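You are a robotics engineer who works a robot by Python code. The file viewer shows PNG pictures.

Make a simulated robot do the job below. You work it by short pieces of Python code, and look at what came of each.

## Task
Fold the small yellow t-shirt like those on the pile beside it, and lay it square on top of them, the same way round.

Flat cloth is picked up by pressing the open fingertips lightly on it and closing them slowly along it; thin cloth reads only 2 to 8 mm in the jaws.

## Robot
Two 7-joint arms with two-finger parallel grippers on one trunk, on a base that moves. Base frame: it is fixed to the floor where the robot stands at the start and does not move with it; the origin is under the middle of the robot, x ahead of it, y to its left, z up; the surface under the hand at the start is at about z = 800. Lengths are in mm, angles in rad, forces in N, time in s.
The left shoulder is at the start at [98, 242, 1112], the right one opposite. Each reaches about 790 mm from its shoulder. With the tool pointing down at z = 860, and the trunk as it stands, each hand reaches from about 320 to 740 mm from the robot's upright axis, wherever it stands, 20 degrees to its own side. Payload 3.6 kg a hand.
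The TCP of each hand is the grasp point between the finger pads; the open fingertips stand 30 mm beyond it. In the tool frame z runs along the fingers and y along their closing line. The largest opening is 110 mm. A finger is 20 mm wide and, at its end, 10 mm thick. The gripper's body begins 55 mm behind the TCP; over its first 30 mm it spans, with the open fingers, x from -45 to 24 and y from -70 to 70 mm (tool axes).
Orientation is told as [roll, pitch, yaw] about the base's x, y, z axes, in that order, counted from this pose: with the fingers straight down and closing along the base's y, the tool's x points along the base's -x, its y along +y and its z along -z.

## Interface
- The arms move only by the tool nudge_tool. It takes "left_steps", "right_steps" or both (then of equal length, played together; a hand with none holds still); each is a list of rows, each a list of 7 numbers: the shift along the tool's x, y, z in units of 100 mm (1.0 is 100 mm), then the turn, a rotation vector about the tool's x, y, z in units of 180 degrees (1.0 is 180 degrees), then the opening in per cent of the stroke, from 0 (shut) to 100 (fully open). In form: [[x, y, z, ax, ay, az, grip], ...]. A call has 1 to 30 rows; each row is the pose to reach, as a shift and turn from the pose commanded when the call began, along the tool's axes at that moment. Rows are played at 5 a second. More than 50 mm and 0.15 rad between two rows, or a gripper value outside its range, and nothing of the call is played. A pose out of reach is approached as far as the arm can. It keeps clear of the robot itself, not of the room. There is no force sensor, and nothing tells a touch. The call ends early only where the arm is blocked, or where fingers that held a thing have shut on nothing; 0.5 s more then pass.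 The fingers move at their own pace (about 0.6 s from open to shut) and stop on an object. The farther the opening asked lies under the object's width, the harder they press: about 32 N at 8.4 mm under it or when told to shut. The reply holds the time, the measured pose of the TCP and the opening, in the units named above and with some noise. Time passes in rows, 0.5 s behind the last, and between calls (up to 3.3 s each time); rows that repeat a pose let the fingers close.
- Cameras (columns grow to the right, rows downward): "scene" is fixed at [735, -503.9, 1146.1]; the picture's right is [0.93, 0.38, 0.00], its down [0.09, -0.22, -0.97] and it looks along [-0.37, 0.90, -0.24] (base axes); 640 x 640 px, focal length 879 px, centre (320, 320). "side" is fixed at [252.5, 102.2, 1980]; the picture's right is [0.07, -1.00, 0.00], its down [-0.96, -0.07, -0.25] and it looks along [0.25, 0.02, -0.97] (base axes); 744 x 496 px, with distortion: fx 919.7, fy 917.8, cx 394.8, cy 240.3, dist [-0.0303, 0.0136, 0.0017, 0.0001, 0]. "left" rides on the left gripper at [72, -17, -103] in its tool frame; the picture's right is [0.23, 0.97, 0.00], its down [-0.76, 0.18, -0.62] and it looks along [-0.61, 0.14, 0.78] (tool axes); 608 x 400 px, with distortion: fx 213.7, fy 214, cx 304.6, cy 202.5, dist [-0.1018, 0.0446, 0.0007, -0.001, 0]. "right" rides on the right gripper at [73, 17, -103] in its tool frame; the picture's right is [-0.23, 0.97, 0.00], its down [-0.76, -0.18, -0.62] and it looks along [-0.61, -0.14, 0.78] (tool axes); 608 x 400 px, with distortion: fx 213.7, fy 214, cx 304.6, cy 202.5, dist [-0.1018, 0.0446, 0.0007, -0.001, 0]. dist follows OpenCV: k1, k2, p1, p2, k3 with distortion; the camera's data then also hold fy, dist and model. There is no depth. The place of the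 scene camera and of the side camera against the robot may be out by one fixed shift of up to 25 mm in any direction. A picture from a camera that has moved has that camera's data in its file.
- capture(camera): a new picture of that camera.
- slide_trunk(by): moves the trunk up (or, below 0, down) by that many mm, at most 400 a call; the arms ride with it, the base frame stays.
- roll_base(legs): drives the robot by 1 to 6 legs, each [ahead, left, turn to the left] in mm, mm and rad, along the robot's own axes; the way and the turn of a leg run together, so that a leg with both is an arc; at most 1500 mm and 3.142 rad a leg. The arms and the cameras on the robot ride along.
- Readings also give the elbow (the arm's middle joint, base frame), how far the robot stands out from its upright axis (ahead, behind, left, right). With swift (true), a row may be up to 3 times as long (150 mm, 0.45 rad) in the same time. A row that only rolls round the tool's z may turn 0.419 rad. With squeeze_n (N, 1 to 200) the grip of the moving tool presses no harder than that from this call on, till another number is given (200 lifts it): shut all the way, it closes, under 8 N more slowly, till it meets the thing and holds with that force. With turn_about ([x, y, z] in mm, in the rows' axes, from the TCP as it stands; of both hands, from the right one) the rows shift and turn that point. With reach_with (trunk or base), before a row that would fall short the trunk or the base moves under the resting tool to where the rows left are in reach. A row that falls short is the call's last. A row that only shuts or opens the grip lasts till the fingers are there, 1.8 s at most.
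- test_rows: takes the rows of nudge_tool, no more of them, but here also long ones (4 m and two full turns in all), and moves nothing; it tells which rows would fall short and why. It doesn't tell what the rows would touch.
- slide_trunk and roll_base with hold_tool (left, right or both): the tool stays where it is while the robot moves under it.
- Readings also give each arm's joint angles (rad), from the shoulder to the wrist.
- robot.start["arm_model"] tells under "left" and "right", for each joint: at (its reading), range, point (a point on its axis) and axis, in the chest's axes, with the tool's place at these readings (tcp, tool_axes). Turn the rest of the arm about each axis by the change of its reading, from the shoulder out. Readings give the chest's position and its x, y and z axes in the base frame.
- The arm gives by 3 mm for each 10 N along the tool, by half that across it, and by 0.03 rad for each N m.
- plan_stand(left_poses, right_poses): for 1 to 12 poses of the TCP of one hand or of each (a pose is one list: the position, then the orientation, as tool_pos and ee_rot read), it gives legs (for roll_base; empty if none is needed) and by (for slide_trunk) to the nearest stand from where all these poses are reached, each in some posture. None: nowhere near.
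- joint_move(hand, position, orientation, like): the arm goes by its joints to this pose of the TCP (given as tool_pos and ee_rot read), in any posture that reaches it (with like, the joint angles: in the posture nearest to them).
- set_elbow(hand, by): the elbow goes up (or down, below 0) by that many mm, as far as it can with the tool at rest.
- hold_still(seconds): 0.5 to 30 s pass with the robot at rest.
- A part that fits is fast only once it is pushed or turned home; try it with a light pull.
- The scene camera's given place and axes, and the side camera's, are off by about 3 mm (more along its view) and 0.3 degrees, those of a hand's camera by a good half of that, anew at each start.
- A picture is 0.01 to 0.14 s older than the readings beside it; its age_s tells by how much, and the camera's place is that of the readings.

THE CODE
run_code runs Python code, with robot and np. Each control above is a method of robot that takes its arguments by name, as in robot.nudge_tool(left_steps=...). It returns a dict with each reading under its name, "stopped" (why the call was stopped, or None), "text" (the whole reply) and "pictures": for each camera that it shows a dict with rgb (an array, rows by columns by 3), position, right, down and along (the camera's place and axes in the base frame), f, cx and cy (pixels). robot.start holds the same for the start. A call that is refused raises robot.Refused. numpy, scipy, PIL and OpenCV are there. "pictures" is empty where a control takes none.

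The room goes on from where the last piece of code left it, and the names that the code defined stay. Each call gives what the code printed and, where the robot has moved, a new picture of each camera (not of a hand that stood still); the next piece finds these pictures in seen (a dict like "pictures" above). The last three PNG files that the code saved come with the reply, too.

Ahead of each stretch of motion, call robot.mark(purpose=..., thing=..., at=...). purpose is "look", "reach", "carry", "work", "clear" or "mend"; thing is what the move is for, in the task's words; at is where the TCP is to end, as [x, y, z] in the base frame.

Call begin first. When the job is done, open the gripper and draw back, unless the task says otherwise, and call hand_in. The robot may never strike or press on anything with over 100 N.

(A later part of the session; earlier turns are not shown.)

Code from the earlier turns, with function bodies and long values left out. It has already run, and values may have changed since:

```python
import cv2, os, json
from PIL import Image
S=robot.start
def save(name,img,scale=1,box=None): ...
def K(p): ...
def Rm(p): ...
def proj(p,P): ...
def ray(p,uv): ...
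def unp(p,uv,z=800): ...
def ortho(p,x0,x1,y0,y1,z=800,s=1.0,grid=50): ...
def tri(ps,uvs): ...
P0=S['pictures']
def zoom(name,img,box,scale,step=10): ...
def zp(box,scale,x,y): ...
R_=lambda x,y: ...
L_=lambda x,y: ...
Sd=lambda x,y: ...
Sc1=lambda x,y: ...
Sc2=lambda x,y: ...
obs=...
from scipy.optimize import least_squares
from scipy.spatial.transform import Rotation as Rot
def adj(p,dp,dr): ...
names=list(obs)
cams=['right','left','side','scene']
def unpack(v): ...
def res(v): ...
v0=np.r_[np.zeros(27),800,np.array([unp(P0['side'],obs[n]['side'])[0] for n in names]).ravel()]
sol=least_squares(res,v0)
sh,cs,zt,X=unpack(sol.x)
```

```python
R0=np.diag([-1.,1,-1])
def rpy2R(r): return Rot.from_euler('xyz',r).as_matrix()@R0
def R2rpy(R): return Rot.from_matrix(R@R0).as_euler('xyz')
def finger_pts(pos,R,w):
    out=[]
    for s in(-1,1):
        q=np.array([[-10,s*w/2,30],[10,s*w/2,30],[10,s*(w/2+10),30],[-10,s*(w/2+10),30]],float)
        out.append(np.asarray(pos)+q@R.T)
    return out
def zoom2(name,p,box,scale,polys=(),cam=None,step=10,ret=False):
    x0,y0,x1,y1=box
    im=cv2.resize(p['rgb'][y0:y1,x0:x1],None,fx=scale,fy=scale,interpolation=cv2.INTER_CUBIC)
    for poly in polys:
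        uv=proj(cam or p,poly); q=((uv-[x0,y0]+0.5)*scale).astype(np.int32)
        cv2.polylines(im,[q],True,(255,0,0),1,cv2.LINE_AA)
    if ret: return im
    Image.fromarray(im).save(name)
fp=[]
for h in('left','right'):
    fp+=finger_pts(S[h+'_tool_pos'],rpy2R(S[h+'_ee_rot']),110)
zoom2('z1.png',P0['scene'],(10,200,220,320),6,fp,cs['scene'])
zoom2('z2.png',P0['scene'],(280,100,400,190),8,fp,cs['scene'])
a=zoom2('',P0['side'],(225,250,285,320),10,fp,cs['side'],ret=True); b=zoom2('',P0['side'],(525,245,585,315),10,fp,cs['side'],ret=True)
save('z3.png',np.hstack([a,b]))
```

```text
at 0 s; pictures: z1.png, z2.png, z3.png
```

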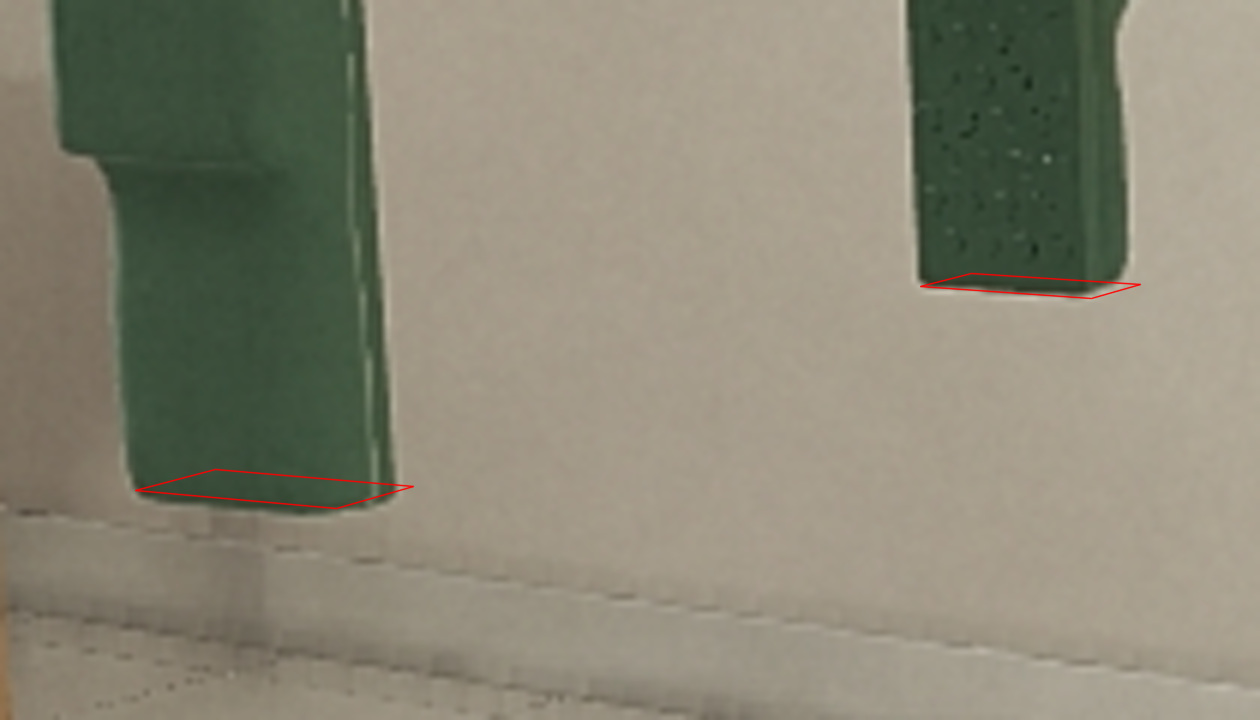

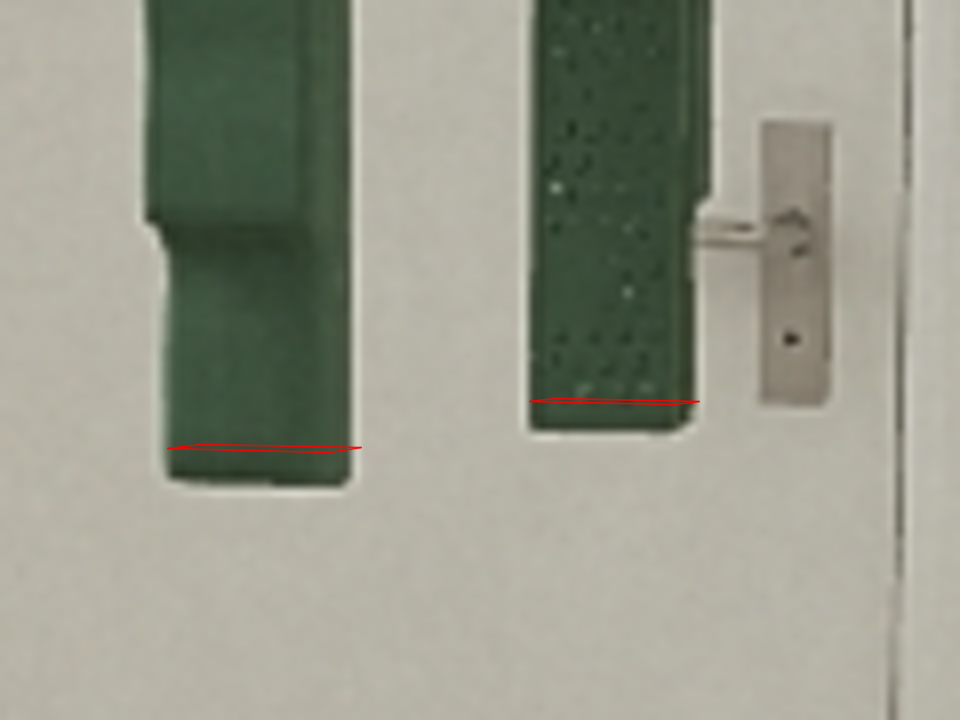

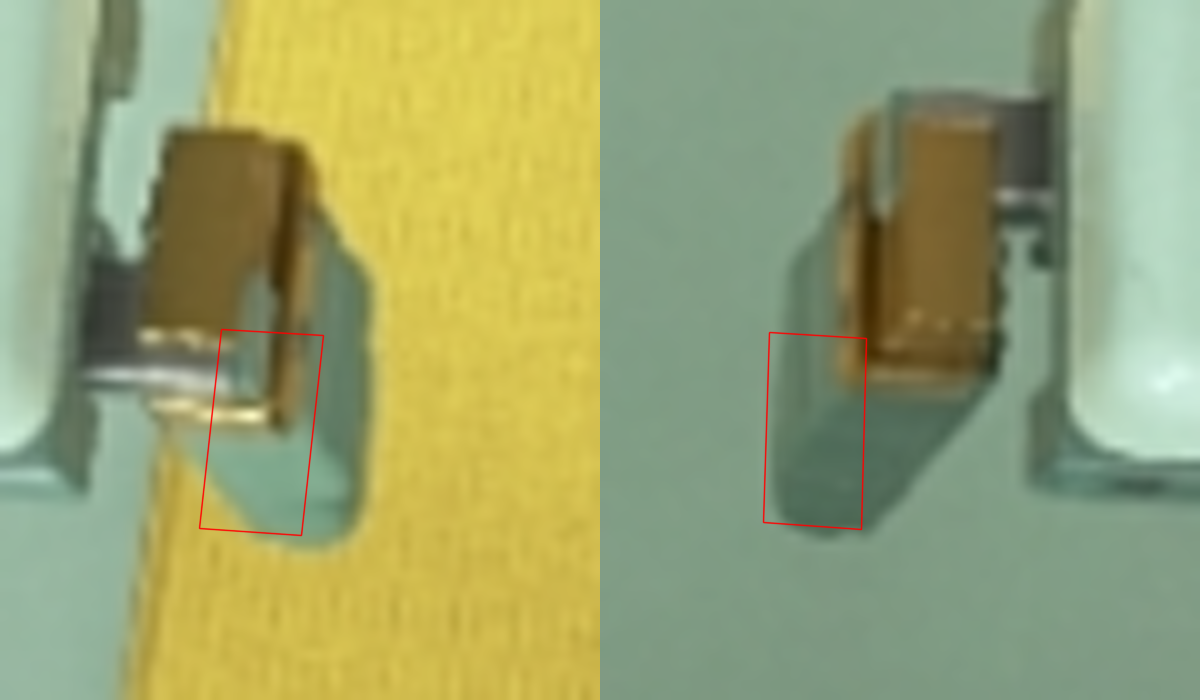

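```python
CAL={'side':(sol.x[:3]+sol.x[15:18],sol.x[18:21]),'scene':(sol.x[:3]+sol.x[21:24],sol.x[24:27])}
def cal(name,p): return adj(p,*CAL[name]) if name in CAL else p
AM=S['arm_model']
def fk(h,q,full=False):
    m=AM[h]; R=np.eye(3); t=np.zeros(3); pts=[];ax=[]
    for i in range(7):
        a=np.array(m['axis'][i]); a=a/np.linalg.norm(a); p=np.array(m['point'][i])
        pts.append(R@p+t); ax.append(R@a)
        Ri=Rot.from_rotvec(a*(q[i]-m['at'][i])).as_matrix()
        t=t+R@(p-Ri@p); R=R@Ri
    P=R@np.array(m['tcp'])+t; Rt=R@np.array(m['tool_axes']).T
    return (P,Rt,np.array(pts),np.array(ax)) if full else (P,Rt)
last=dict(S)
cmd={h:[np.array(S[h+'_tool_pos'],float),rpy2R(S[h+'_ee_rot']),100.] for h in('left','right')}
def resync(r,hands=('left','right')):
    for h in hands:
        cmd[h][0]=np.array(r[h+'_tool_pos'],float); cmd[h][1]=rpy2R(r[h+'_ee_rot'])
def show(r):
    print('t',r['time'],'stopped',r['stopped'])
    for h in('left','right'):
        p=np.array(r[h+'_tool_pos']); 
        print(h,p,'d',(p-cmd[h][0]).round(1),'rpy',r[h+'_ee_rot'],'w',r[h+'_grip_width'],'q',r[h+'_joint angles'],'elb',r[h+'_elbow'])
    print('base',r['robot x, y, heading'],'chest',r['chest position'],r['chest axes'][0],'trunk',r['trunk travel left (down, up)'],'out',r['stands out'])
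def torows(h,poses):
    p0,Rc,_=cmd[h]; rows=[]
    for p,R,g in poses:
        rows.append([float(x) for x in np.r_[Rc.T@(np.asarray(p)-p0)/100,Rot.from_matrix(Rc.T@R).as_rotvec()/np.pi,np.clip(g,0,100)]])
    return rows
def slerp(Ra,Rb,s): return Ra@Rot.from_rotvec(Rot.from_matrix(Ra.T@Rb).as_rotvec()*s).as_matrix()
def ease(s): return s*s*(3-2*s)
def seg(a,b,n,e=None):
    out=[]
    for i in range(1,n+1):
        s=i/n; s=e(s) if e else s
        out.append((np.asarray(a[0])*(1-s)+np.asarray(b[0])*s,slerp(a[1],b[1],s),a[2]*(1-s)+b[2]*s))
    return out
def soft(s): return 0.5*s+0.5*ease(s)
def maxstep(h,poses):
    pr=[tuple(cmd[h])]+list(poses)
    return max(np.linalg.norm(np.asarray(b[0])-a[0]) for a,b in zip(pr,pr[1:])).round(1),round(max(Rot.from_matrix(a[1].T@b[1]).magnitude() for a,b in zip(pr,pr[1:])),3)
def args(left,right):
    kw={}
    if left is not None: kw['left_steps']=torows('left',left)
    if right is not None: kw['right_steps']=torows('right',right)
    return kw
def test(left=None,right=None):
    r=robot.test_rows(**args(left,right)); print(r['text']); return r
LOG=[]
def play(left=None,right=None,quiet=False,**kw):
    global last
    r=robot.nudge_tool(**args(left,right),**kw)
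    for h,ps in(('left',left),('right',right)):
        if ps is not None: cmd[h]=[np.array(ps[-1][0],float),ps[-1][1],float(ps[-1][2])]
    last=r; LOG.append(r)
    if not quiet or r['stopped']: show(r)
    if r['stopped']: print(r['text'])
    return r
def ori(yaw=0,pitch=0,roll=0): return rpy2R(np.radians([roll,pitch,yaw]))
tgt=(np.array([400,-440,1090.]),ori(-80),100)
ps=seg(cmd['right'],tgt,12,soft); print(maxstep('right',ps))
r=test(right=ps); print(r.keys())
for Lp,Rp in [([[800,228,830,0,0,0]],[[392,238,830,0,0,0]]),([[392,66,830,0,0,0]],[[795,58,830,0,0,0]])]:
    r=robot.plan_stand(left_poses=Lp,right_poses=Rp); print(r['text'])
```

```text
(np.float64(36.0), 0.145)
every row is in reach
dict_keys(['stopped', 'text', 'every row is in reach', 'pictures'])
legs: [[150.0, 300.0, 0.0], [0.0, 0.0, -1.047]]
by: 100.0
legs: [[150.0, 0.0, 0.0], [0.0, 0.0, 1.047]]
by: 100.0
at 0 s; pictures: scene, side
```

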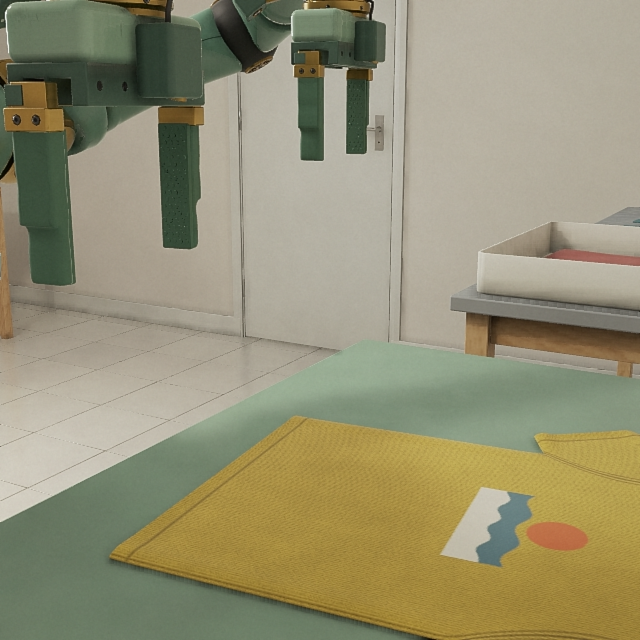

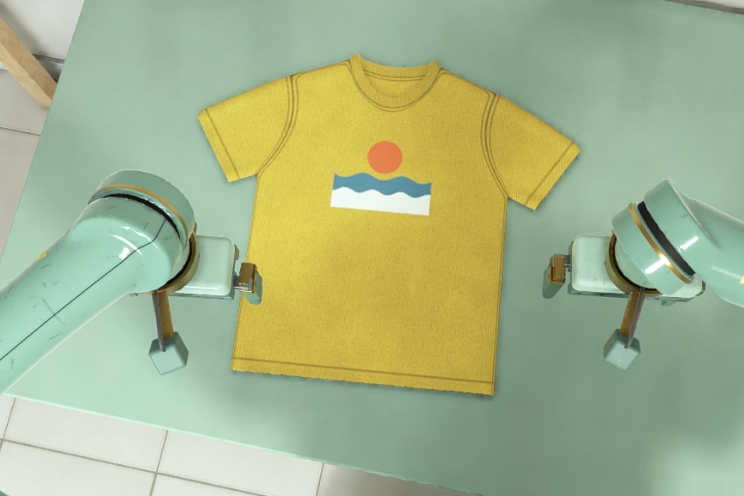

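```python
def handcam(h,pos,R):
    p=P0[h]; Rs=rpy2R(S[h+'_ee_rot']); ps=np.array(S[h+'_tool_pos'])
    q=dict(p); q['position']=pos+R@Rs.T@(p['position']-ps)
    for a in('right','down','along'): q[a]=R@Rs.T@p[a]
    return q
pile=np.array([[470,-440,860],[440,-615,860],[215,-580,860],[245,-405,860]],float)
for pos,o in [((400,-440,1090),ori(-80)),((370,-430,1072),ori(-70)),((360,-420,1072),ori(-90)),((330,-450,1072),ori(-45)),((350,-440,1090),ori(-98))]:
    print(pos,proj(handcam('right',np.array(pos,float),o),pile).round(0).tolist())
```

```text
(400, -440, 1090) [[352.0, 98.0], [330.0, 195.0], [211.0, 185.0], [194.0, 82.0]]
(370, -430, 1072) [[371.0, 120.0], [329.0, 208.0], [208.0, 182.0], [212.0, 73.0]]
(360, -420, 1072) [[384.0, 100.0], [369.0, 200.0], [250.0, 207.0], [224.0, 112.0]]
(330, -450, 1072) [[382.0, 147.0], [308.0, 211.0], [198.0, 138.0], [264.0, 31.0]]
(350, -440, 1090) [[386.0, 68.0], [384.0, 177.0], [266.0, 198.0], [230.0, 105.0]]
at 0 s; pictures: none, as the robot has not moved
```

```python
tgt=(np.array([365,-450,1080.]),ori(-85),100)
ps=seg(cmd['right'],tgt,13,soft); print(maxstep('right',ps))
robot.mark(purpose='look',thing='pile of folded t-shirts',at=tgt[0].tolist())
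r=play(right=ps)
P1=r['pictures']; print(P1.keys())
zoom('z1.png',P1['right']['rgb'],(170,40,450,260),5)
save('z2.png',ortho(P1['right'],150,560,-720,-320,860,3))
```

```text
(np.float64(35.1), 0.143)
t 3.1 stopped None
left [ 431.   314.9 1110.8] d [0.2 0.  0. ] rpy [-0.003, -0.003, 0.002] w 110.0 q [2.48, 1.1, -1.782, 1.934, 2.861, -2.316, 1.716] elb [231.1, 506.9, 1214.1]
right [ 364.7 -450.1 1079.5] d [-0.3 -0.1 -0.5] rpy [-0.002, 0.0, -1.485] w 110.0 q [2.782, 1.536, -2.037, 2.004, -2.498, 2.751, -2.33] elb [129.0, -553.1, 1135.9]
base [-0.8, 0.2, 0.001] chest [79.1, 0.2, 1115.8] [0.9758, 0.0, -0.2187] trunk [-229.0, 534.0] out [480.0, 270.0, 580.0, 620.0]
dict_keys([])
Traceback (most recent call last):
  File "code9", line 7, in <module>
    zoom('z1.png',P1['right']['rgb'],(170,40,450,260),5)
                  ~~^^^^^^^^^
KeyError: 'right'
at 3 s; pictures: scene, right, side
```

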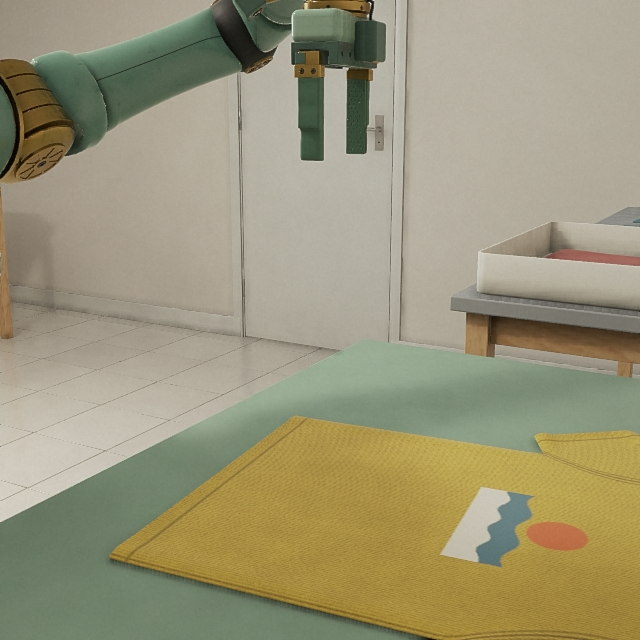

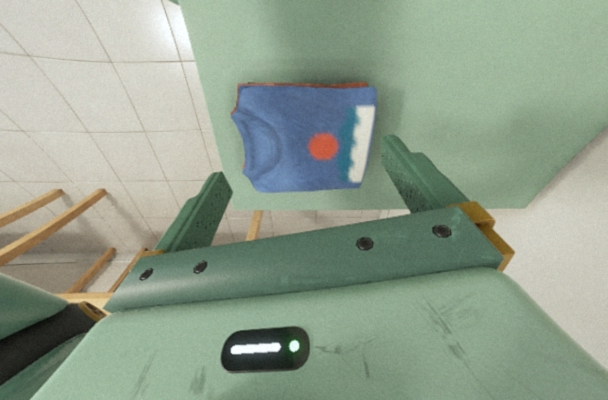

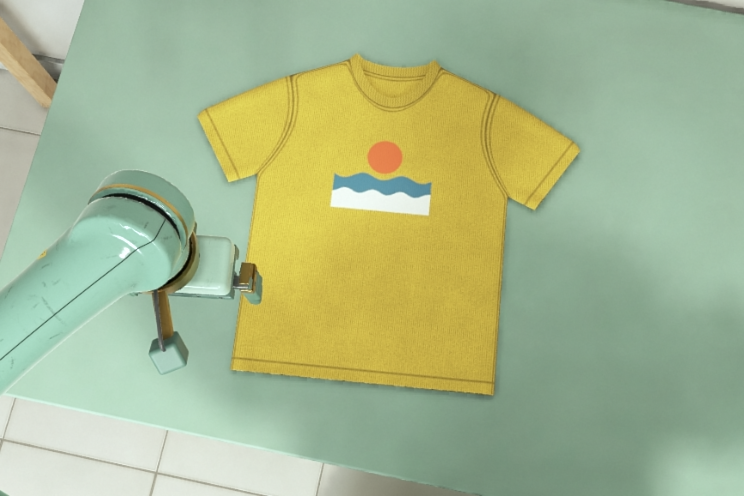

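```python
P1=dict(seen)
zoom('z1.png',P1['right']['rgb'],(210,60,400,215),7)
save('z2.png',ortho(P1['right'],150,560,-720,-320,850,3))
zoom('z3.png',P0['right']['rgb'],(0,60,140,180),8)
```

```text
at 3 s; pictures: z1.png, z2.png, z3.png
```

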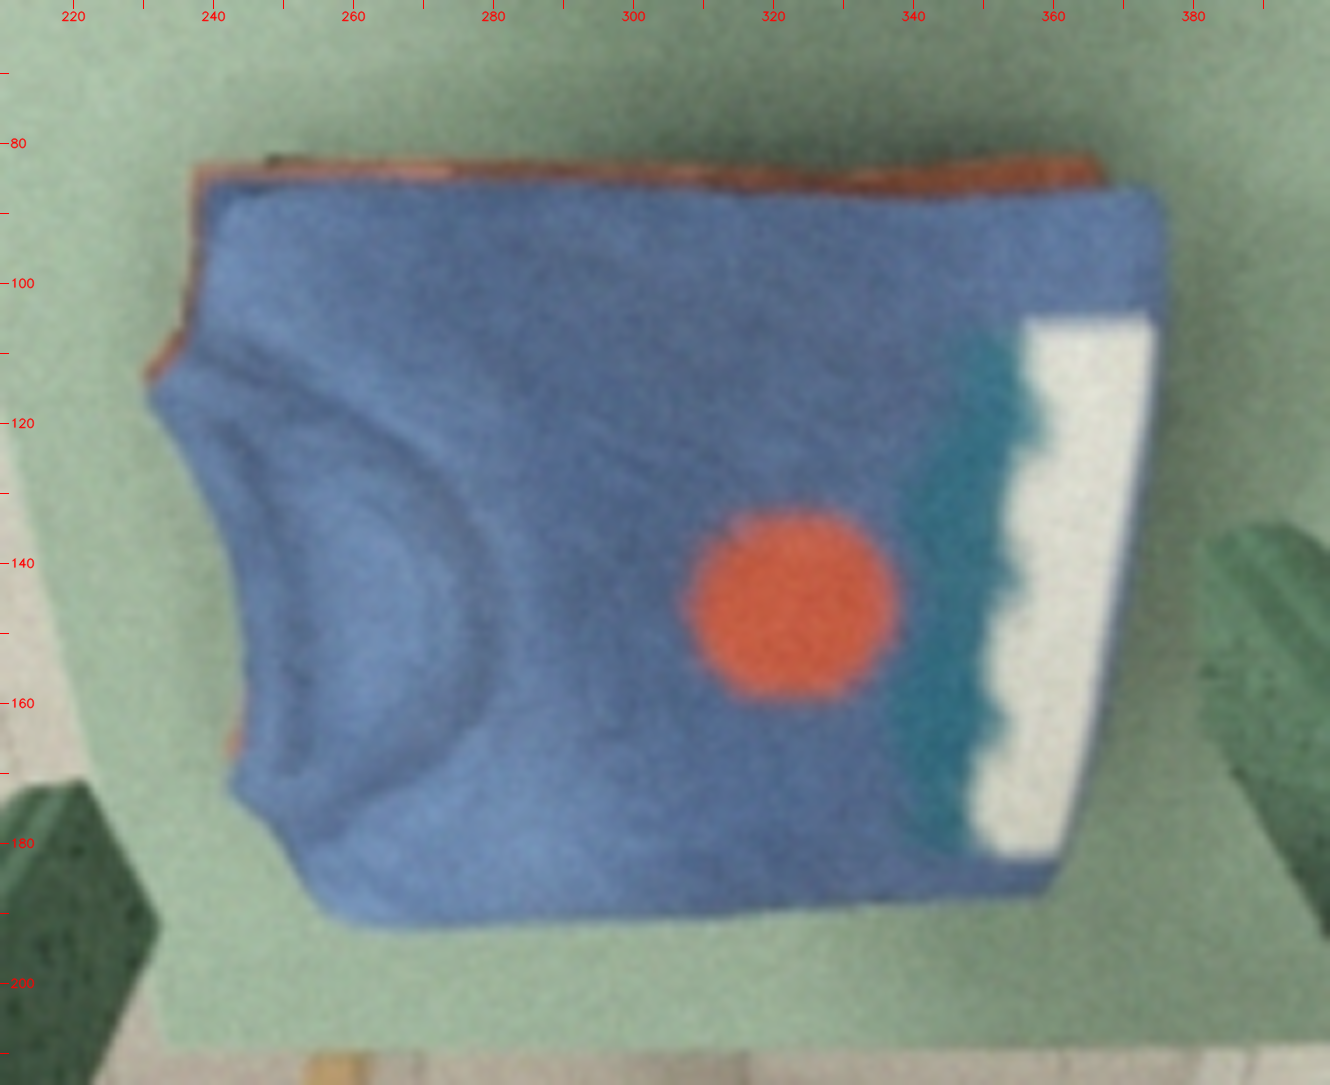

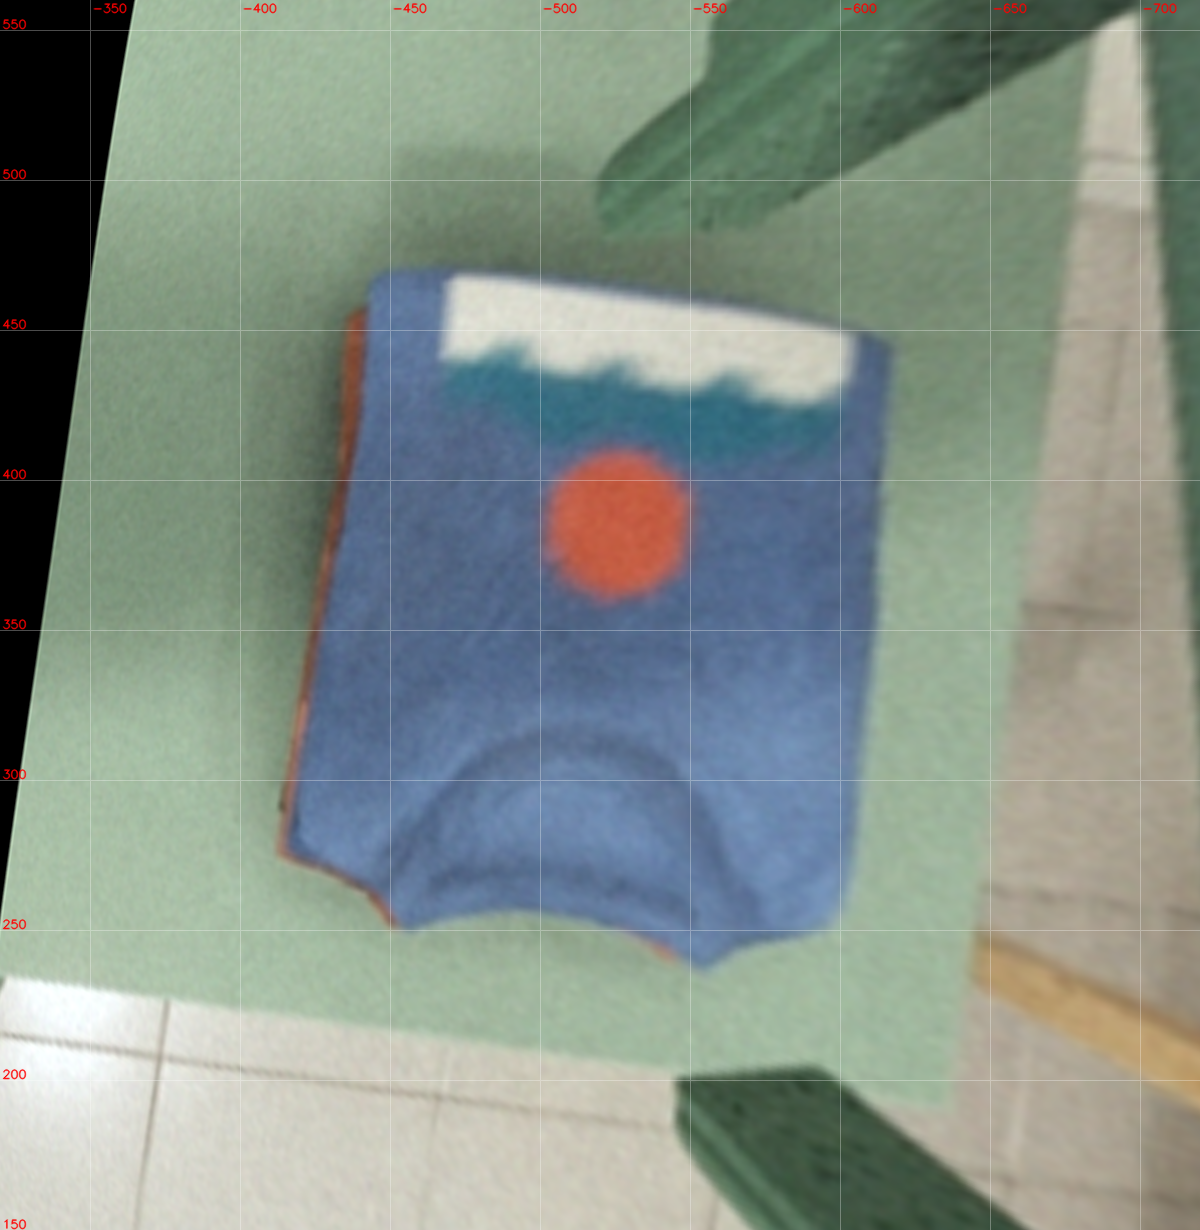

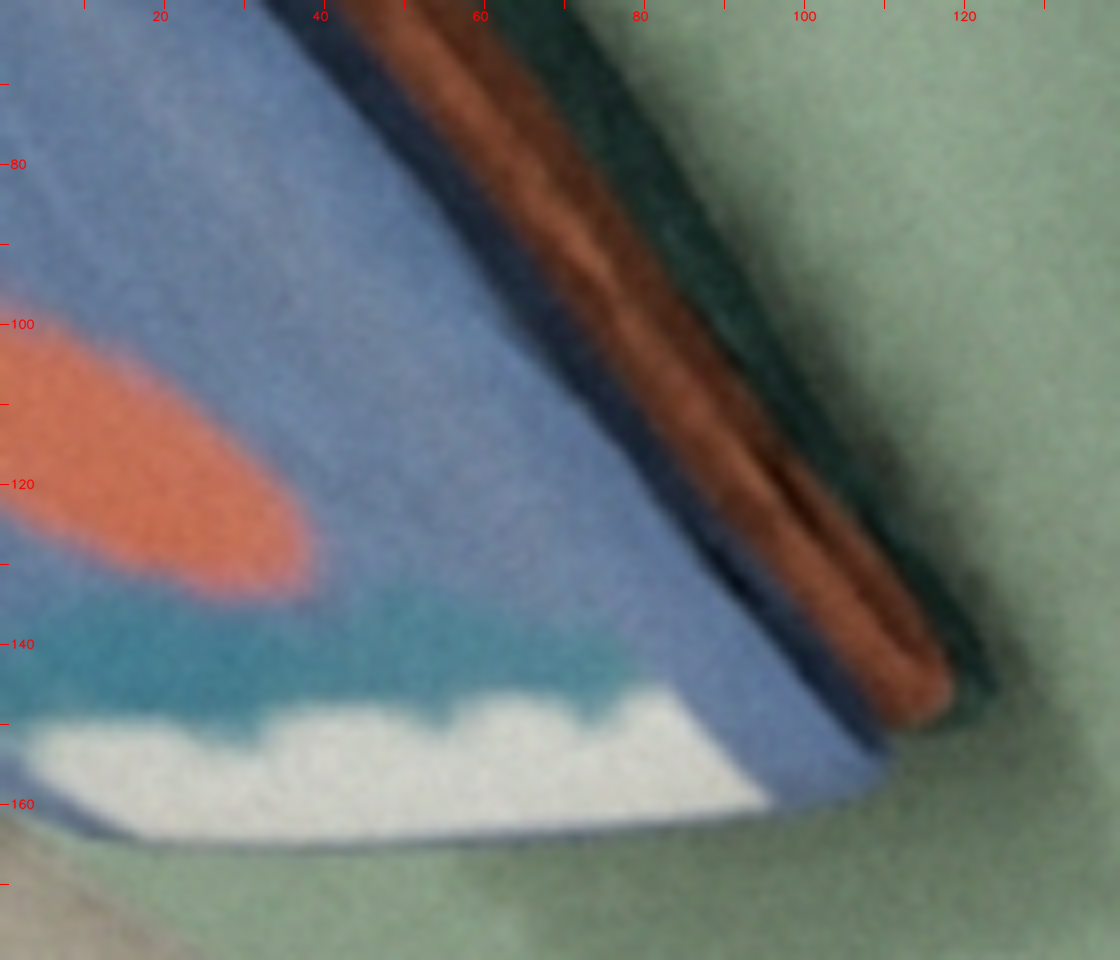

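```python
A=lambda x,y: zp((210,60),7,x,y); B=lambda x,y: zp((0,60),8,x,y)
c0=cs['right']
for n,a,b in [('white L far',A(1155,317),B(775,806)),('white L near',A(1022,317),B(668,686)),('white R far',A(1058,858),B(135,840)),('white R near',A(975,855),B(20,755)),('corner',A(1163,192),B(888,775)),('orange',A(1100,160),B(950,700))]:
    X,e=tri([P1['right'],P0['right']],[a,b]); X2,e2=tri([P1['right'],c0],[a,b]); print(n,X.round(1),e,X2.round(1))
# table edges seen from this view vs the first
for z in(790,795,800,805):
    print(z,unp(P1['right'],[A(165,1047),A(1300,1043),A(0,430)],z).round(0).tolist(), unp(P0['right'],[B(0,812),B(205,955)],z).round(0).tolist())
for z in (850,858):
  print(z,unp(P1['right'],[A(1163,192),A(1050,893),A(325,915),A(205,185),A(145,395),A(230,790),A(793,603),A(700,190),A(700,918)],z).round(0).tolist())
```

```text
white L far [ 466.4 -465.7  863.5] [array([ 1.3, -0. ]), array([-0.6, -1. ])] [ 467.4 -466.9  859.1]
white L near [ 439.1 -462.   864.9] [array([ 1.4, -0.1]), array([-0.9, -1.2])] [ 439.7 -463.1  860.6]
white R far [ 447.4 -596.4  863.4] [array([0.8, 0. ]), array([-0.9, -0.9])] [ 448.3 -599.9  858.2]
white R near [ 427.7 -592.4  863.9] [array([1.7, 0. ]), array([-2.4, -1.9])] [ 428.3 -595.9  858.7]
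corner [ 468.1 -443.1  857.4] [array([ 0.8, -0. ]), array([-0.3, -0.7])] [ 469.1 -444.   853.1]
orange [ 461.1 -439.8  835.3] [array([ 1.1, -0. ]), array([-0.5, -0.9])] [ 462.  -440.6  830.6]
790 [[157.0, -681.0, 790.0], [549.0, -736.0, 790.0], [186.0, -471.0, 790.0]] [[451.0, -737.0, 790.0], [493.0, -742.0, 790.0]]
795 [[160.0, -677.0, 795.0], [546.0, -731.0, 795.0], [188.0, -470.0, 795.0]] [[450.0, -728.0, 795.0], [491.0, -733.0, 795.0]]
800 [[162.0, -674.0, 800.0], [544.0, -727.0, 800.0], [190.0, -468.0, 800.0]] [[449.0, -720.0, 800.0], [490.0, -725.0, 800.0]]
805 [[165.0, -670.0, 805.0], [542.0, -722.0, 805.0], [193.0, -467.0, 805.0]] [[449.0, -711.0, 805.0], [489.0, -716.0, 805.0]]
850 [[469.0, -445.0, 850.0], [447.0, -616.0, 850.0], [251.0, -596.0, 850.0], [276.0, -416.0, 850.0], [250.0, -454.0, 850.0], [237.0, -554.0, 850.0], [385.0, -524.0, 850.0], [375.0, -432.0, 850.0], [352.0, -611.0, 850.0]]
858 [[467.0, -443.0, 858.0], [445.0, -611.0, 858.0], [254.0, -590.0, 858.0], [279.0, -415.0, 858.0], [253.0, -453.0, 858.0], [241.0, -550.0, 858.0], [385.0, -521.0, 858.0], [375.0, -431.0, 858.0], [352.0, -606.0, 858.0]]
at 3 s; pictures: none, as the robot has not moved
```

```python
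zoom('z1.png',P1['side']['rgb'],(200,420,520,496),4)
print(unp(cal('side',P1['side']),[(2,394),(322,461),(480,495),(82,0),(660,0),(743,14)],797).round(0))
print(unp(cal('side',P1['side']),[(322,463),(317,495),(166,430),(156,470),(14,398),(3,440)],0).round(0))
sc=cal('side',P1['side'])
save('z2.png',ortho(sc,340,860,-150,440,802,2))
print(robot.plan_stand.__doc__)
```

```text
[[ 333.  604.  797.]
 [ 281.  193.  797.]
 [ 254.   -4.  797.]
 [ 890.  590.  797.]
 [ 947. -227.  797.]
 [ 934. -344.  797.]]
[[289. 254.   0.]
 [225. 259.   0.]
 [333. 587.   0.]
 [250. 597.   0.]
 [376. 919.   0.]
 [288. 927.   0.]]
None
at 3 s; pictures: z1.png, z2.png
```

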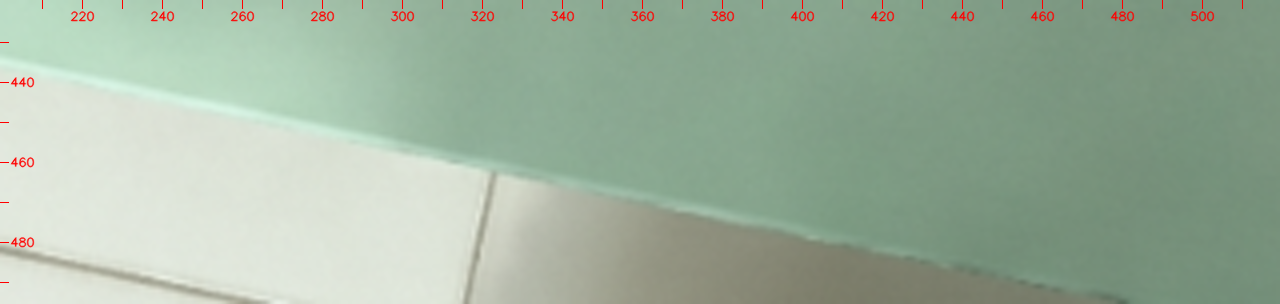

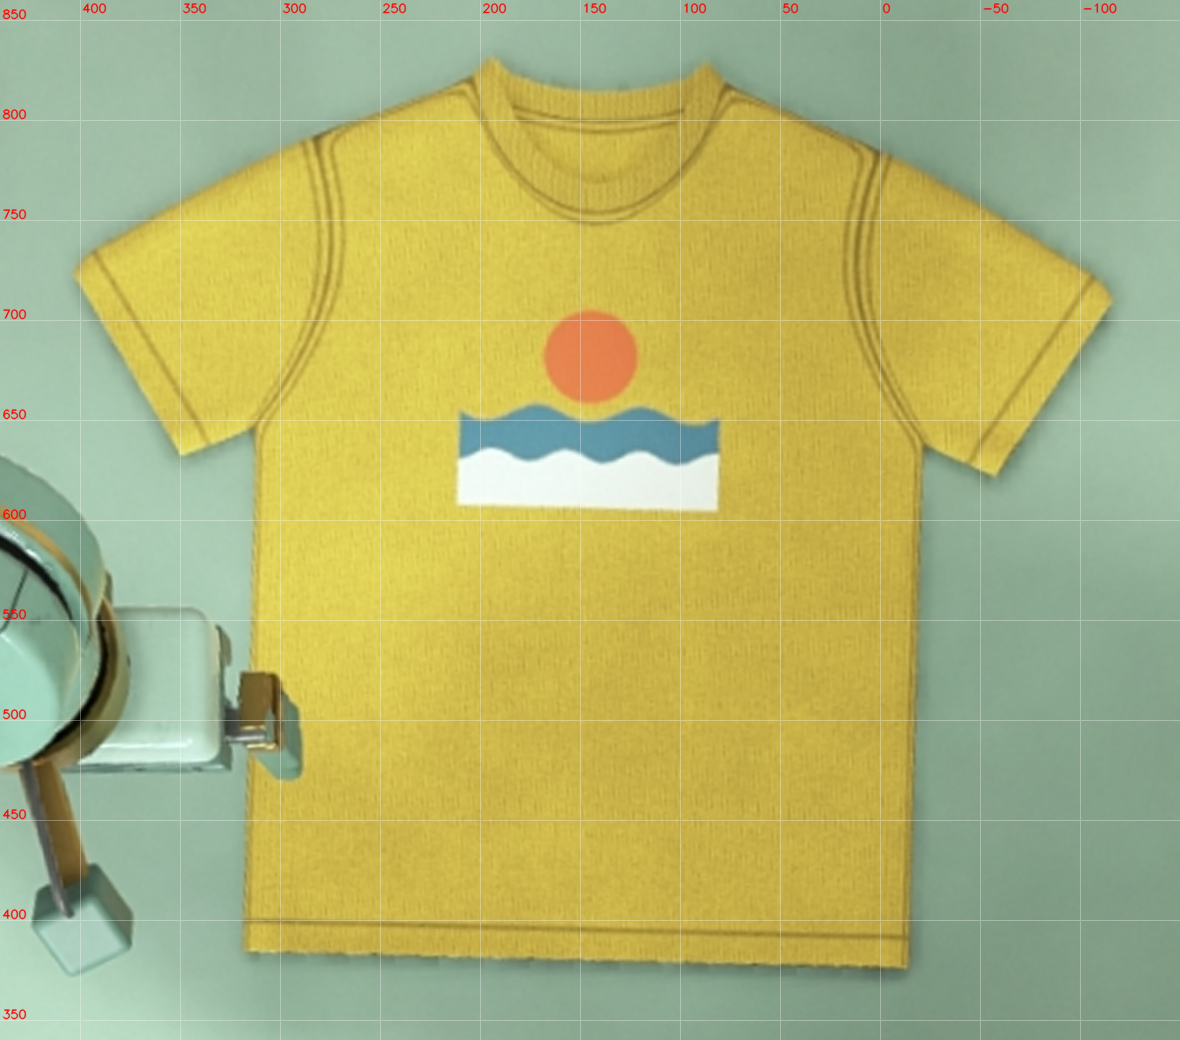

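```python
for x in(690,720,750,780,810,850,900):
    r=robot.plan_stand(left_poses=[[x,242,828,0,0,0]]); print(x,r['text'].replace('\n',' '))
for x in(720,780,850):
    r=robot.test_rows(**args([(np.array([x,242,828.]),ori(),100)],None)); print(x,r['text'])
for x in(340,300,260,220):
    r=robot.test_rows(**args([(np.array([x,60,828.]),ori(),100)],None)); print(x,r['text'])
```

```text
690 legs: [[75.0, 0.0, 0.0], [0.0, 0.0, -0.262]] by: 0.0
720 legs: [[75.0, 0.0, 0.0], [0.0, 0.0, -0.524]] by: 0.0
750 legs: [[75.0, 75.0, 0.0], [0.0, 0.0, -0.524]] by: 0.0
780 legs: [[150.0, 150.0, 0.0], [0.0, 0.0, -0.524]] by: 0.0
810 legs: [[150.0, 150.0, 0.0], [0.0, 0.0, -0.524]] by: 0.0
850 legs: [[150.0, 75.0, 0.0], [0.0, 0.0, -1.047]] by: 0.0
900 legs: [[150.0, 150.0, 0.0], [0.0, 0.0, -1.047]] by: 0.0
720 left hand would fall short: row 1 (row 1: the arm is stretched; short by 32.0 mm and 0.0 rad; the last pose is in reach with the trunk moved by -150.0 mm; with reach_with the robot looks for a place from which the rows are in reach)
780 left hand would fall short: row 1 (row 1: the arm is stretched; short by 102.0 mm and 0.0 rad; the last pose is in reach with the trunk moved by -200.0 mm; with reach_with the robot looks for a place from which the rows are in reach)
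850 left hand would fall short: row 1 (row 1: the arm is stretched; short by 181.0 mm and 0.0 rad; no clear posture reaches the last pose from here; it does with the base 200.0 mm ahead and 0.0 to the left; with reach_with the robot looks for a place from which the rows are in reach)
340 every row is in reach
300 left hand would fall short: row 1 (row 1: the arm would meet the robot's body; short by 33.0 mm and 0.0 rad; the last pose is in reach with the trunk moved by 50.0 mm; with reach_with the robot looks for a place from which the rows are in reach)
260 left hand would fall short: row 1 (row 1: joint 4 at its end (1 is at the shoulder); short by 151.0 mm and 0.0 rad; the last pose is in reach with the trunk moved by 100.0 mm; with reach_with the robot looks for a place from which the rows are in reach)
220 left hand would fall short: row 1 (row 1: joint 4 at its end (1 is at the shoulder); short by 226.0 mm and 0.0 rad; the last pose is in reach with the trunk moved by 150.0 mm; with reach_with the robot looks for a place from which the rows are in reach)
at 3 s; pictures: scene, side
```

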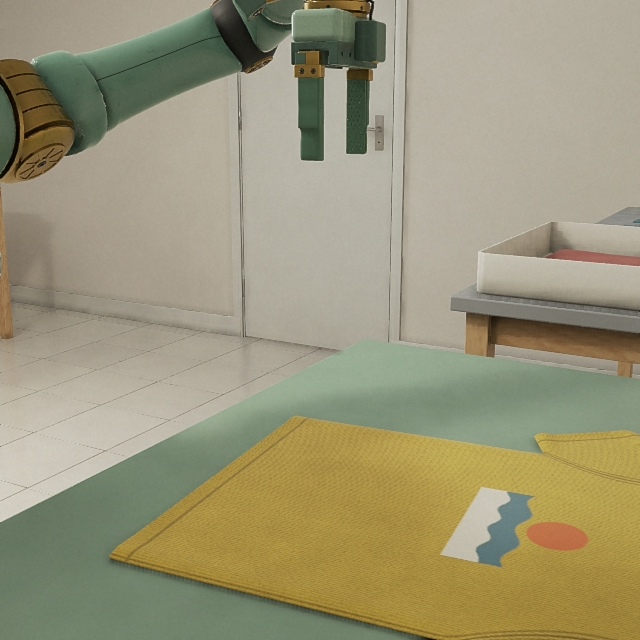

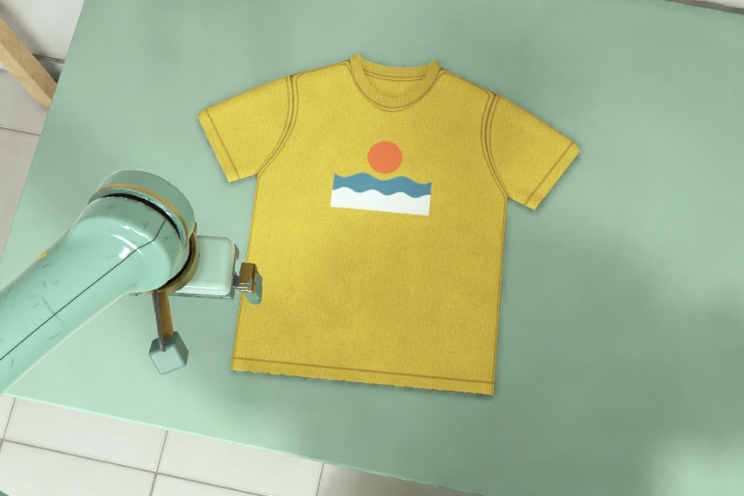

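```python
def tst(left=None,right=None):
    return robot.test_rows(**args(left,right))['text']
import re
for (ang) in (0,-45,-90):
  for z in (780,):
    a=np.radians(ang); d=np.array([np.cos(a),np.sin(a),0])
    o=ori(ang+0,35)   # fingers point down and toward the axis
    ps=[(d*400+[0,0,900],ori(ang),0)]+[(d*rr+[0,0,z],o,0) for rr in range(340,40,-20)]
    print(ang,z,o[:,2].round(2),tst(right=ps)[:400])
```

```text
0 780 [-0.57  0.   -0.82] right hand would fall short: row 8, 9, 10, 11, 12, 13, 14, 15, 16 (row 8: the arm would meet the robot's body; short by 5.0 mm and 0.0 rad; no clear posture reaches the last pose from here; it does with the base -71.0 mm ahead and 71.0 to the left and the trunk moved by 150.0; with reach_with the robot looks for a place from which the rows are in reach)
-45 780 [-0.41  0.41 -0.82] right hand would fall short: row 1, 2, 7, 8, 9, 10, 11, 12, 13, 14, 15, 16 (row 1: joint 4 at its end (1 is at the shoulder); short by 95.0 mm and 0.244 rad; no clear posture reaches the last pose from here; it does with the base 0.0 mm ahead and 100.0 to the left and the trunk moved by 150.0; with reach_with the robot looks for a place from which the rows are in reach)
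-90 780 [-0.    0.57 -0.82] right hand would fall short: row 1, 2, 3, 4, 5, 6, 7, 8, 9, 10, 11, 12, 13, 14, 15, 16 (row 1: joint 4 at its end (1 is at the shoulder); short by 249.0 mm and 0.052 rad; no clear posture reaches the last pose from here; it does with the base 71.0 mm ahead and 71.0 to the left and the trunk moved by 150.0; with reach_with the robot looks for a place from which the rows are in reach)
at 3 s; pictures: scene, side
```

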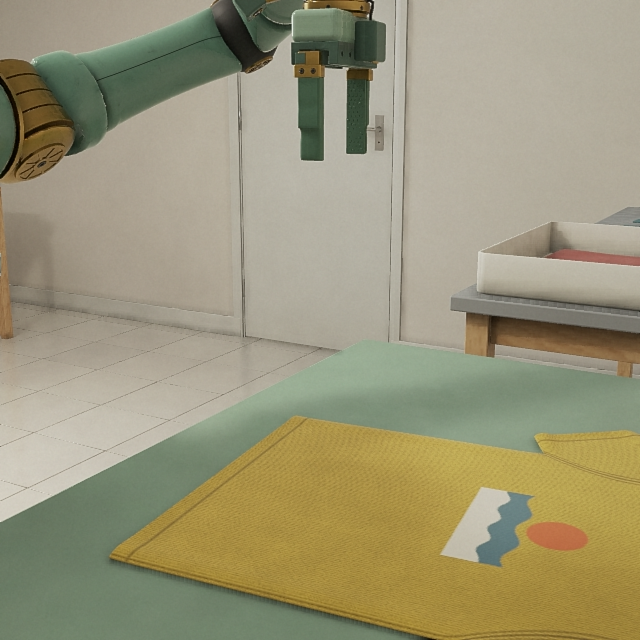

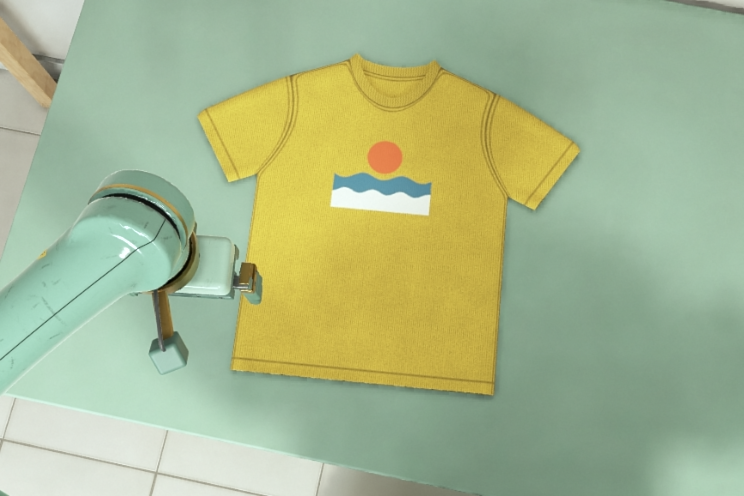

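```python
def firstshort(t):
    m=re.search(r'\(row (\d+): ([^;]*);',t)
    return (int(m.group(1)),m.group(2)) if m else None
for ang in (0,-20,-40,-60,-90):
  for z,pt in ((770,65),(700,65),(860,65)):
    a=np.radians(ang); d=np.array([np.cos(a),np.sin(a),0])
    out=[]
    for spin in (90,180,-90):
        o=ori(ang,pt)@Rot.from_euler('z',spin,degrees=True).as_matrix()
        rs=list(range(300,80,-10))
        tip=lambda rr: d*rr+[0,0,z]-o[:,2]*30
        ps=[(tip(rr),o,0) for rr in rs]
        try:
            f=firstshort(tst(right=ps)); out.append((spin,rs[f[0]-1],f[1][:28]) if f else None)
        except Exception as e: out.append(str(e)[:60])
    print(ang,z,out)
```

```text
0 770 [(90, 160, 'the arm would meet the robot'), (180, 90, 'the arm would meet the robot'), (-90, 300, 'joint 7 at its end (1 is at ')]
0 700 [None, None, (-90, 300, 'joint 7 at its end (1 is at ')]
0 860 [(90, 220, 'the arm would meet the robot'), (180, 170, 'the arm would meet the robot'), (-90, 300, 'joint 7 at its end (1 is at ')]
-20 770 [(90, 160, 'the arm would meet the robot'), (180, 90, 'the arm would meet the robot'), (-90, 300, 'joint 7 at its end (1 is at ')]
-20 700 [None, None, (-90, 300, 'joint 7 at its end (1 is at ')]
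-20 860 [(90, 220, 'the arm would meet the robot'), (180, 170, 'the arm would meet the robot'), (-90, 300, 'joint 7 at its end (1 is at ')]
-40 770 [(90, 160, 'the arm would meet the robot'), (180, 90, 'the arm would meet the robot'), (-90, 300, 'joint 3, 7 at its end (1 is ')]
-40 700 [(90, 90, 'the arm would meet the robot'), None, (-90, 300, 'joint 7 at its end (1 is at ')]
-40 860 [(90, 220, 'the arm would meet the robot'), (180, 160, 'joint 4 at its end (1 is at '), (-90, 300, 'joint 7 at its end (1 is at ')]
-60 770 [(90, 150, 'the arm would meet the robot'), None, (-90, 300, 'joint 7 at its end (1 is at ')]
-60 700 [(90, 110, 'the arm would meet the robot'), None, (-90, 300, 'joint 7 at its end (1 is at ')]
-60 860 [(90, 230, 'joint 4 at its end (1 is at '), (180, 230, 'joint 4 at its end (1 is at '), (-90, 300, 'joint 7 at its end (1 is at ')]
-90 770 [(90, 290, 'joint 2, 3 at its end (1 is '), (180, 300, 'joint 4 at its end (1 is at '), (-90, 300, 'joint 2, 4, 7 at its end (1 ')]
-90 700 [(90, 300, 'joint 2, 3 at its end (1 is '), (180, 300, 'joint 4 at its end (1 is at '), (-90, 300, 'joint 2, 7 at its end (1 is ')]
-90 860 [(90, 190, 'joint 3, 4 at its end (1 is '), (180, 300, 'joint 4 at its end (1 is at '), (-90, 300, 'joint 2, 4, 7 at its end (1 ')]
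at 3 s; pictures: scene, side
```

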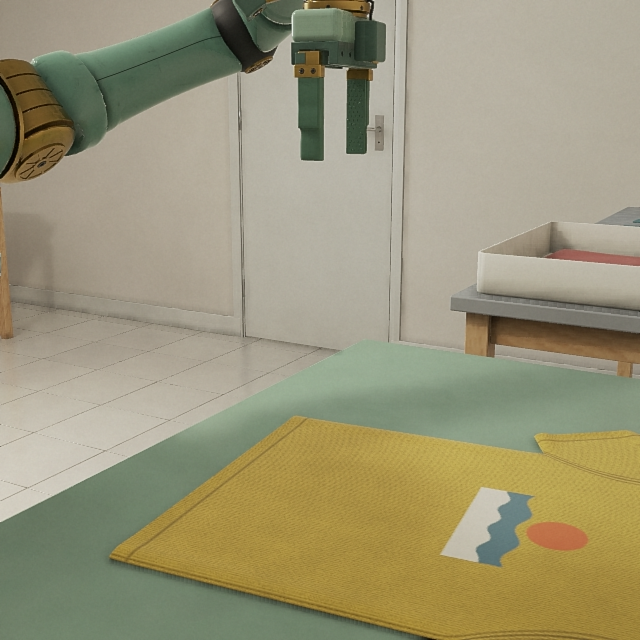

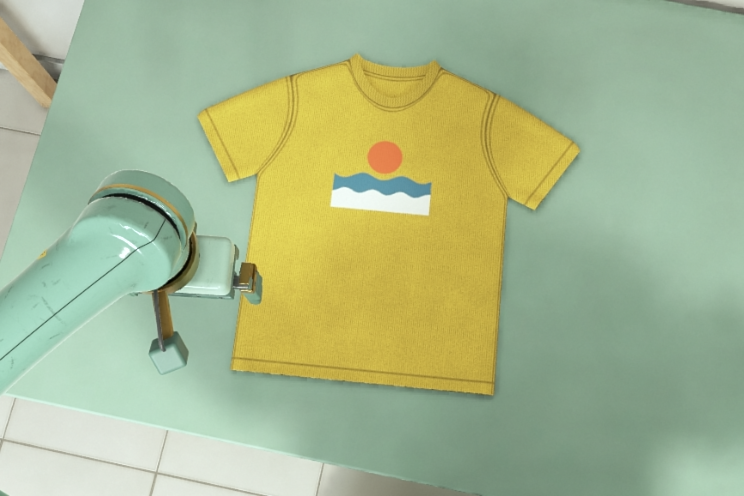

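```python
def Rz(a): return Rot.from_euler('z',a).as_matrix()
def uv2(a): a=np.radians(a); return np.array([np.cos(a),np.sin(a),0])
def tocur(poses,stand,cur=None):
    # express world poses as seen from a planned stand, placed at the present stand
    cur=cur or last['robot x, y, heading']
    Rr=Rz(cur[2]-stand[2]); o=np.array([stand[0],stand[1],0.]); c=np.array([cur[0],cur[1],0.])
    return [(c+Rr@(np.asarray(p)-o),Rr@R,g) for p,R,g in poses]
def fromcur(pose,stand,cur=None):
    cur=cur or last['robot x, y, heading']
    return tocur([pose],cur,list(stand))[0]
def bez(a,ctrl,b,n,e=soft,rot_end=1.0):
    pts=[np.asarray(a[0],float)]+[np.asarray(c,float) for c in ctrl]+[np.asarray(b[0],float)]
    def at(t):
        q=pts
        while len(q)>1: q=[x*(1-t)+y*t for x,y in zip(q,q[1:])]
        return q[0]
    T=np.linspace(0,1,200); C=np.array([at(t) for t in T]); L=np.r_[0,np.cumsum(np.linalg.norm(np.diff(C,axis=0),axis=1))]
    out=[]
    for i in range(1,n+1):
        s=e(i/n) if e else i/n; t=np.interp(s*L[-1],L,T); k=min(1,s/rot_end)
        out.append((at(t),slerp(a[1],b[1],k),a[2]*(1-k)+b[2]*k))
    return out
O=np.array([380.4,152.2,0]); U=uv2(-1.37); V=uv2(88.63); UP=np.array([0,0,1.])
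ZT=798
def tcp(tip,R): return np.asarray(tip,float)-R[:,2]*30
hemG=O+U*15-V*86; shG=O+U*411-V*86; print(hemG,shG)
def plan1(stand,tiltR):
    RL=ori(-1.37); RR=ori(-1.37,-tiltR)
    gl=(tcp(hemG+UP*800,RL),RL,45); gr=(tcp(shG+UP*802,RR),RR,45)
    l0=fromcur(tuple(cmd['left']),stand); r0=fromcur(tuple(cmd['right']),stand)
    Lp=bez(l0,[gl[0]+UP*200],gl,6,None); Rp=bez(r0,[gr[0]+UP*150-U*80],gr,6,None)
    c0=(hemG+shG)/2; D=np.linalg.norm(shG-hemG); hd=np.degrees(stand[2])
    c1=np.array([stand[0],stand[1],0])+uv2(hd)*350
    for i in range(1,9):
        s=i/8; ph=-1.37+(hd-90+1.37)*ease(s); c=c0+(c1-c0)*ease(s); h=800+365*s
        a=ori(ph); b=ori(ph,-tiltR*(1-s))
        Lp.append((tcp(c-uv2(ph)*D/2+UP*h,a),a,0)); Rp.append((tcp(c+uv2(ph)*D/2+UP*h,b),b,0))
    for i in range(1,6):
        s=i/5; c=c1+uv2(hd)*330*s; h=1165-360*s
        Lp.append((tcp(c-uv2(ph)*D/2+UP*h,a),a,0)); Rp.append((tcp(c+uv2(ph)*D/2+UP*h,a),a,0))
    return Lp,Rp
for stand,t in [((30,-50,np.radians(35)),8),((30,-50,np.radians(35)),14),((28,-60,np.radians(40)),0),((28,-60,np.radians(40)),8),((35,-30,np.radians(38)),0),((30,-70,np.radians(30)),20)]:
    Lp,Rp=plan1(stand,t)
    print(stand,t,tst(tocur(Lp,stand),tocur(Rp,stand)))
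```

```text
[393.3395612   65.86595251   0.        ] [789.22636278  56.3980945    0.        ]
(30, -50, np.float64(0.6108652381980153)) 8 left hand would fall short: row 13, 14, 15 (row 13: joint 5 at its end (1 is at the shoulder); short by 46.0 mm and 0.087 rad; another posture of the arm reaches the last pose; with reach_with the robot looks for a place from which the rows are in reach)
(30, -50, np.float64(0.6108652381980153)) 14 left hand would fall short: row 13, 14, 15 (row 13: joint 5 at its end (1 is at the shoulder); short by 46.0 mm and 0.087 rad; another posture of the arm reaches the last pose; with reach_with the robot looks for a place from which the rows are in reach)
(28, -60, np.float64(0.6981317007977318)) 0 left hand would fall short: row 13, 14, 15 (row 13: joint 5 at its end (1 is at the shoulder); short by 49.0 mm and 0.087 rad; another posture of the arm reaches the last pose; with reach_with the robot looks for a place from which the rows are in reach)
(28, -60, np.float64(0.6981317007977318)) 8 left hand would fall short: row 13, 14, 15 (row 13: joint 5 at its end (1 is at the shoulder); short by 49.0 mm and 0.087 rad; another posture of the arm reaches the last pose; with reach_with the robot looks for a place from which the rows are in reach)
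(35, -30, np.float64(0.6632251157578453)) 0 left hand would fall short: row 13, 14, 15 (row 13: joint 5 at its end (1 is at the shoulder); short by 50.0 mm and 0.087 rad; another posture of the arm reaches the last pose; with reach_with the robot looks for a place from which the rows are in reach)
(30, -70, np.float64(0.5235987755982988)) 20 left hand would fall short: row 13, 14, 15 (row 13: joint 5 at its end (1 is at the shoulder); short by 45.0 mm and 0.105 rad; another posture of the arm reaches the last pose; with reach_with the robot looks for a place from which the rows are in reach)
at 3 s; pictures: scene, side
```

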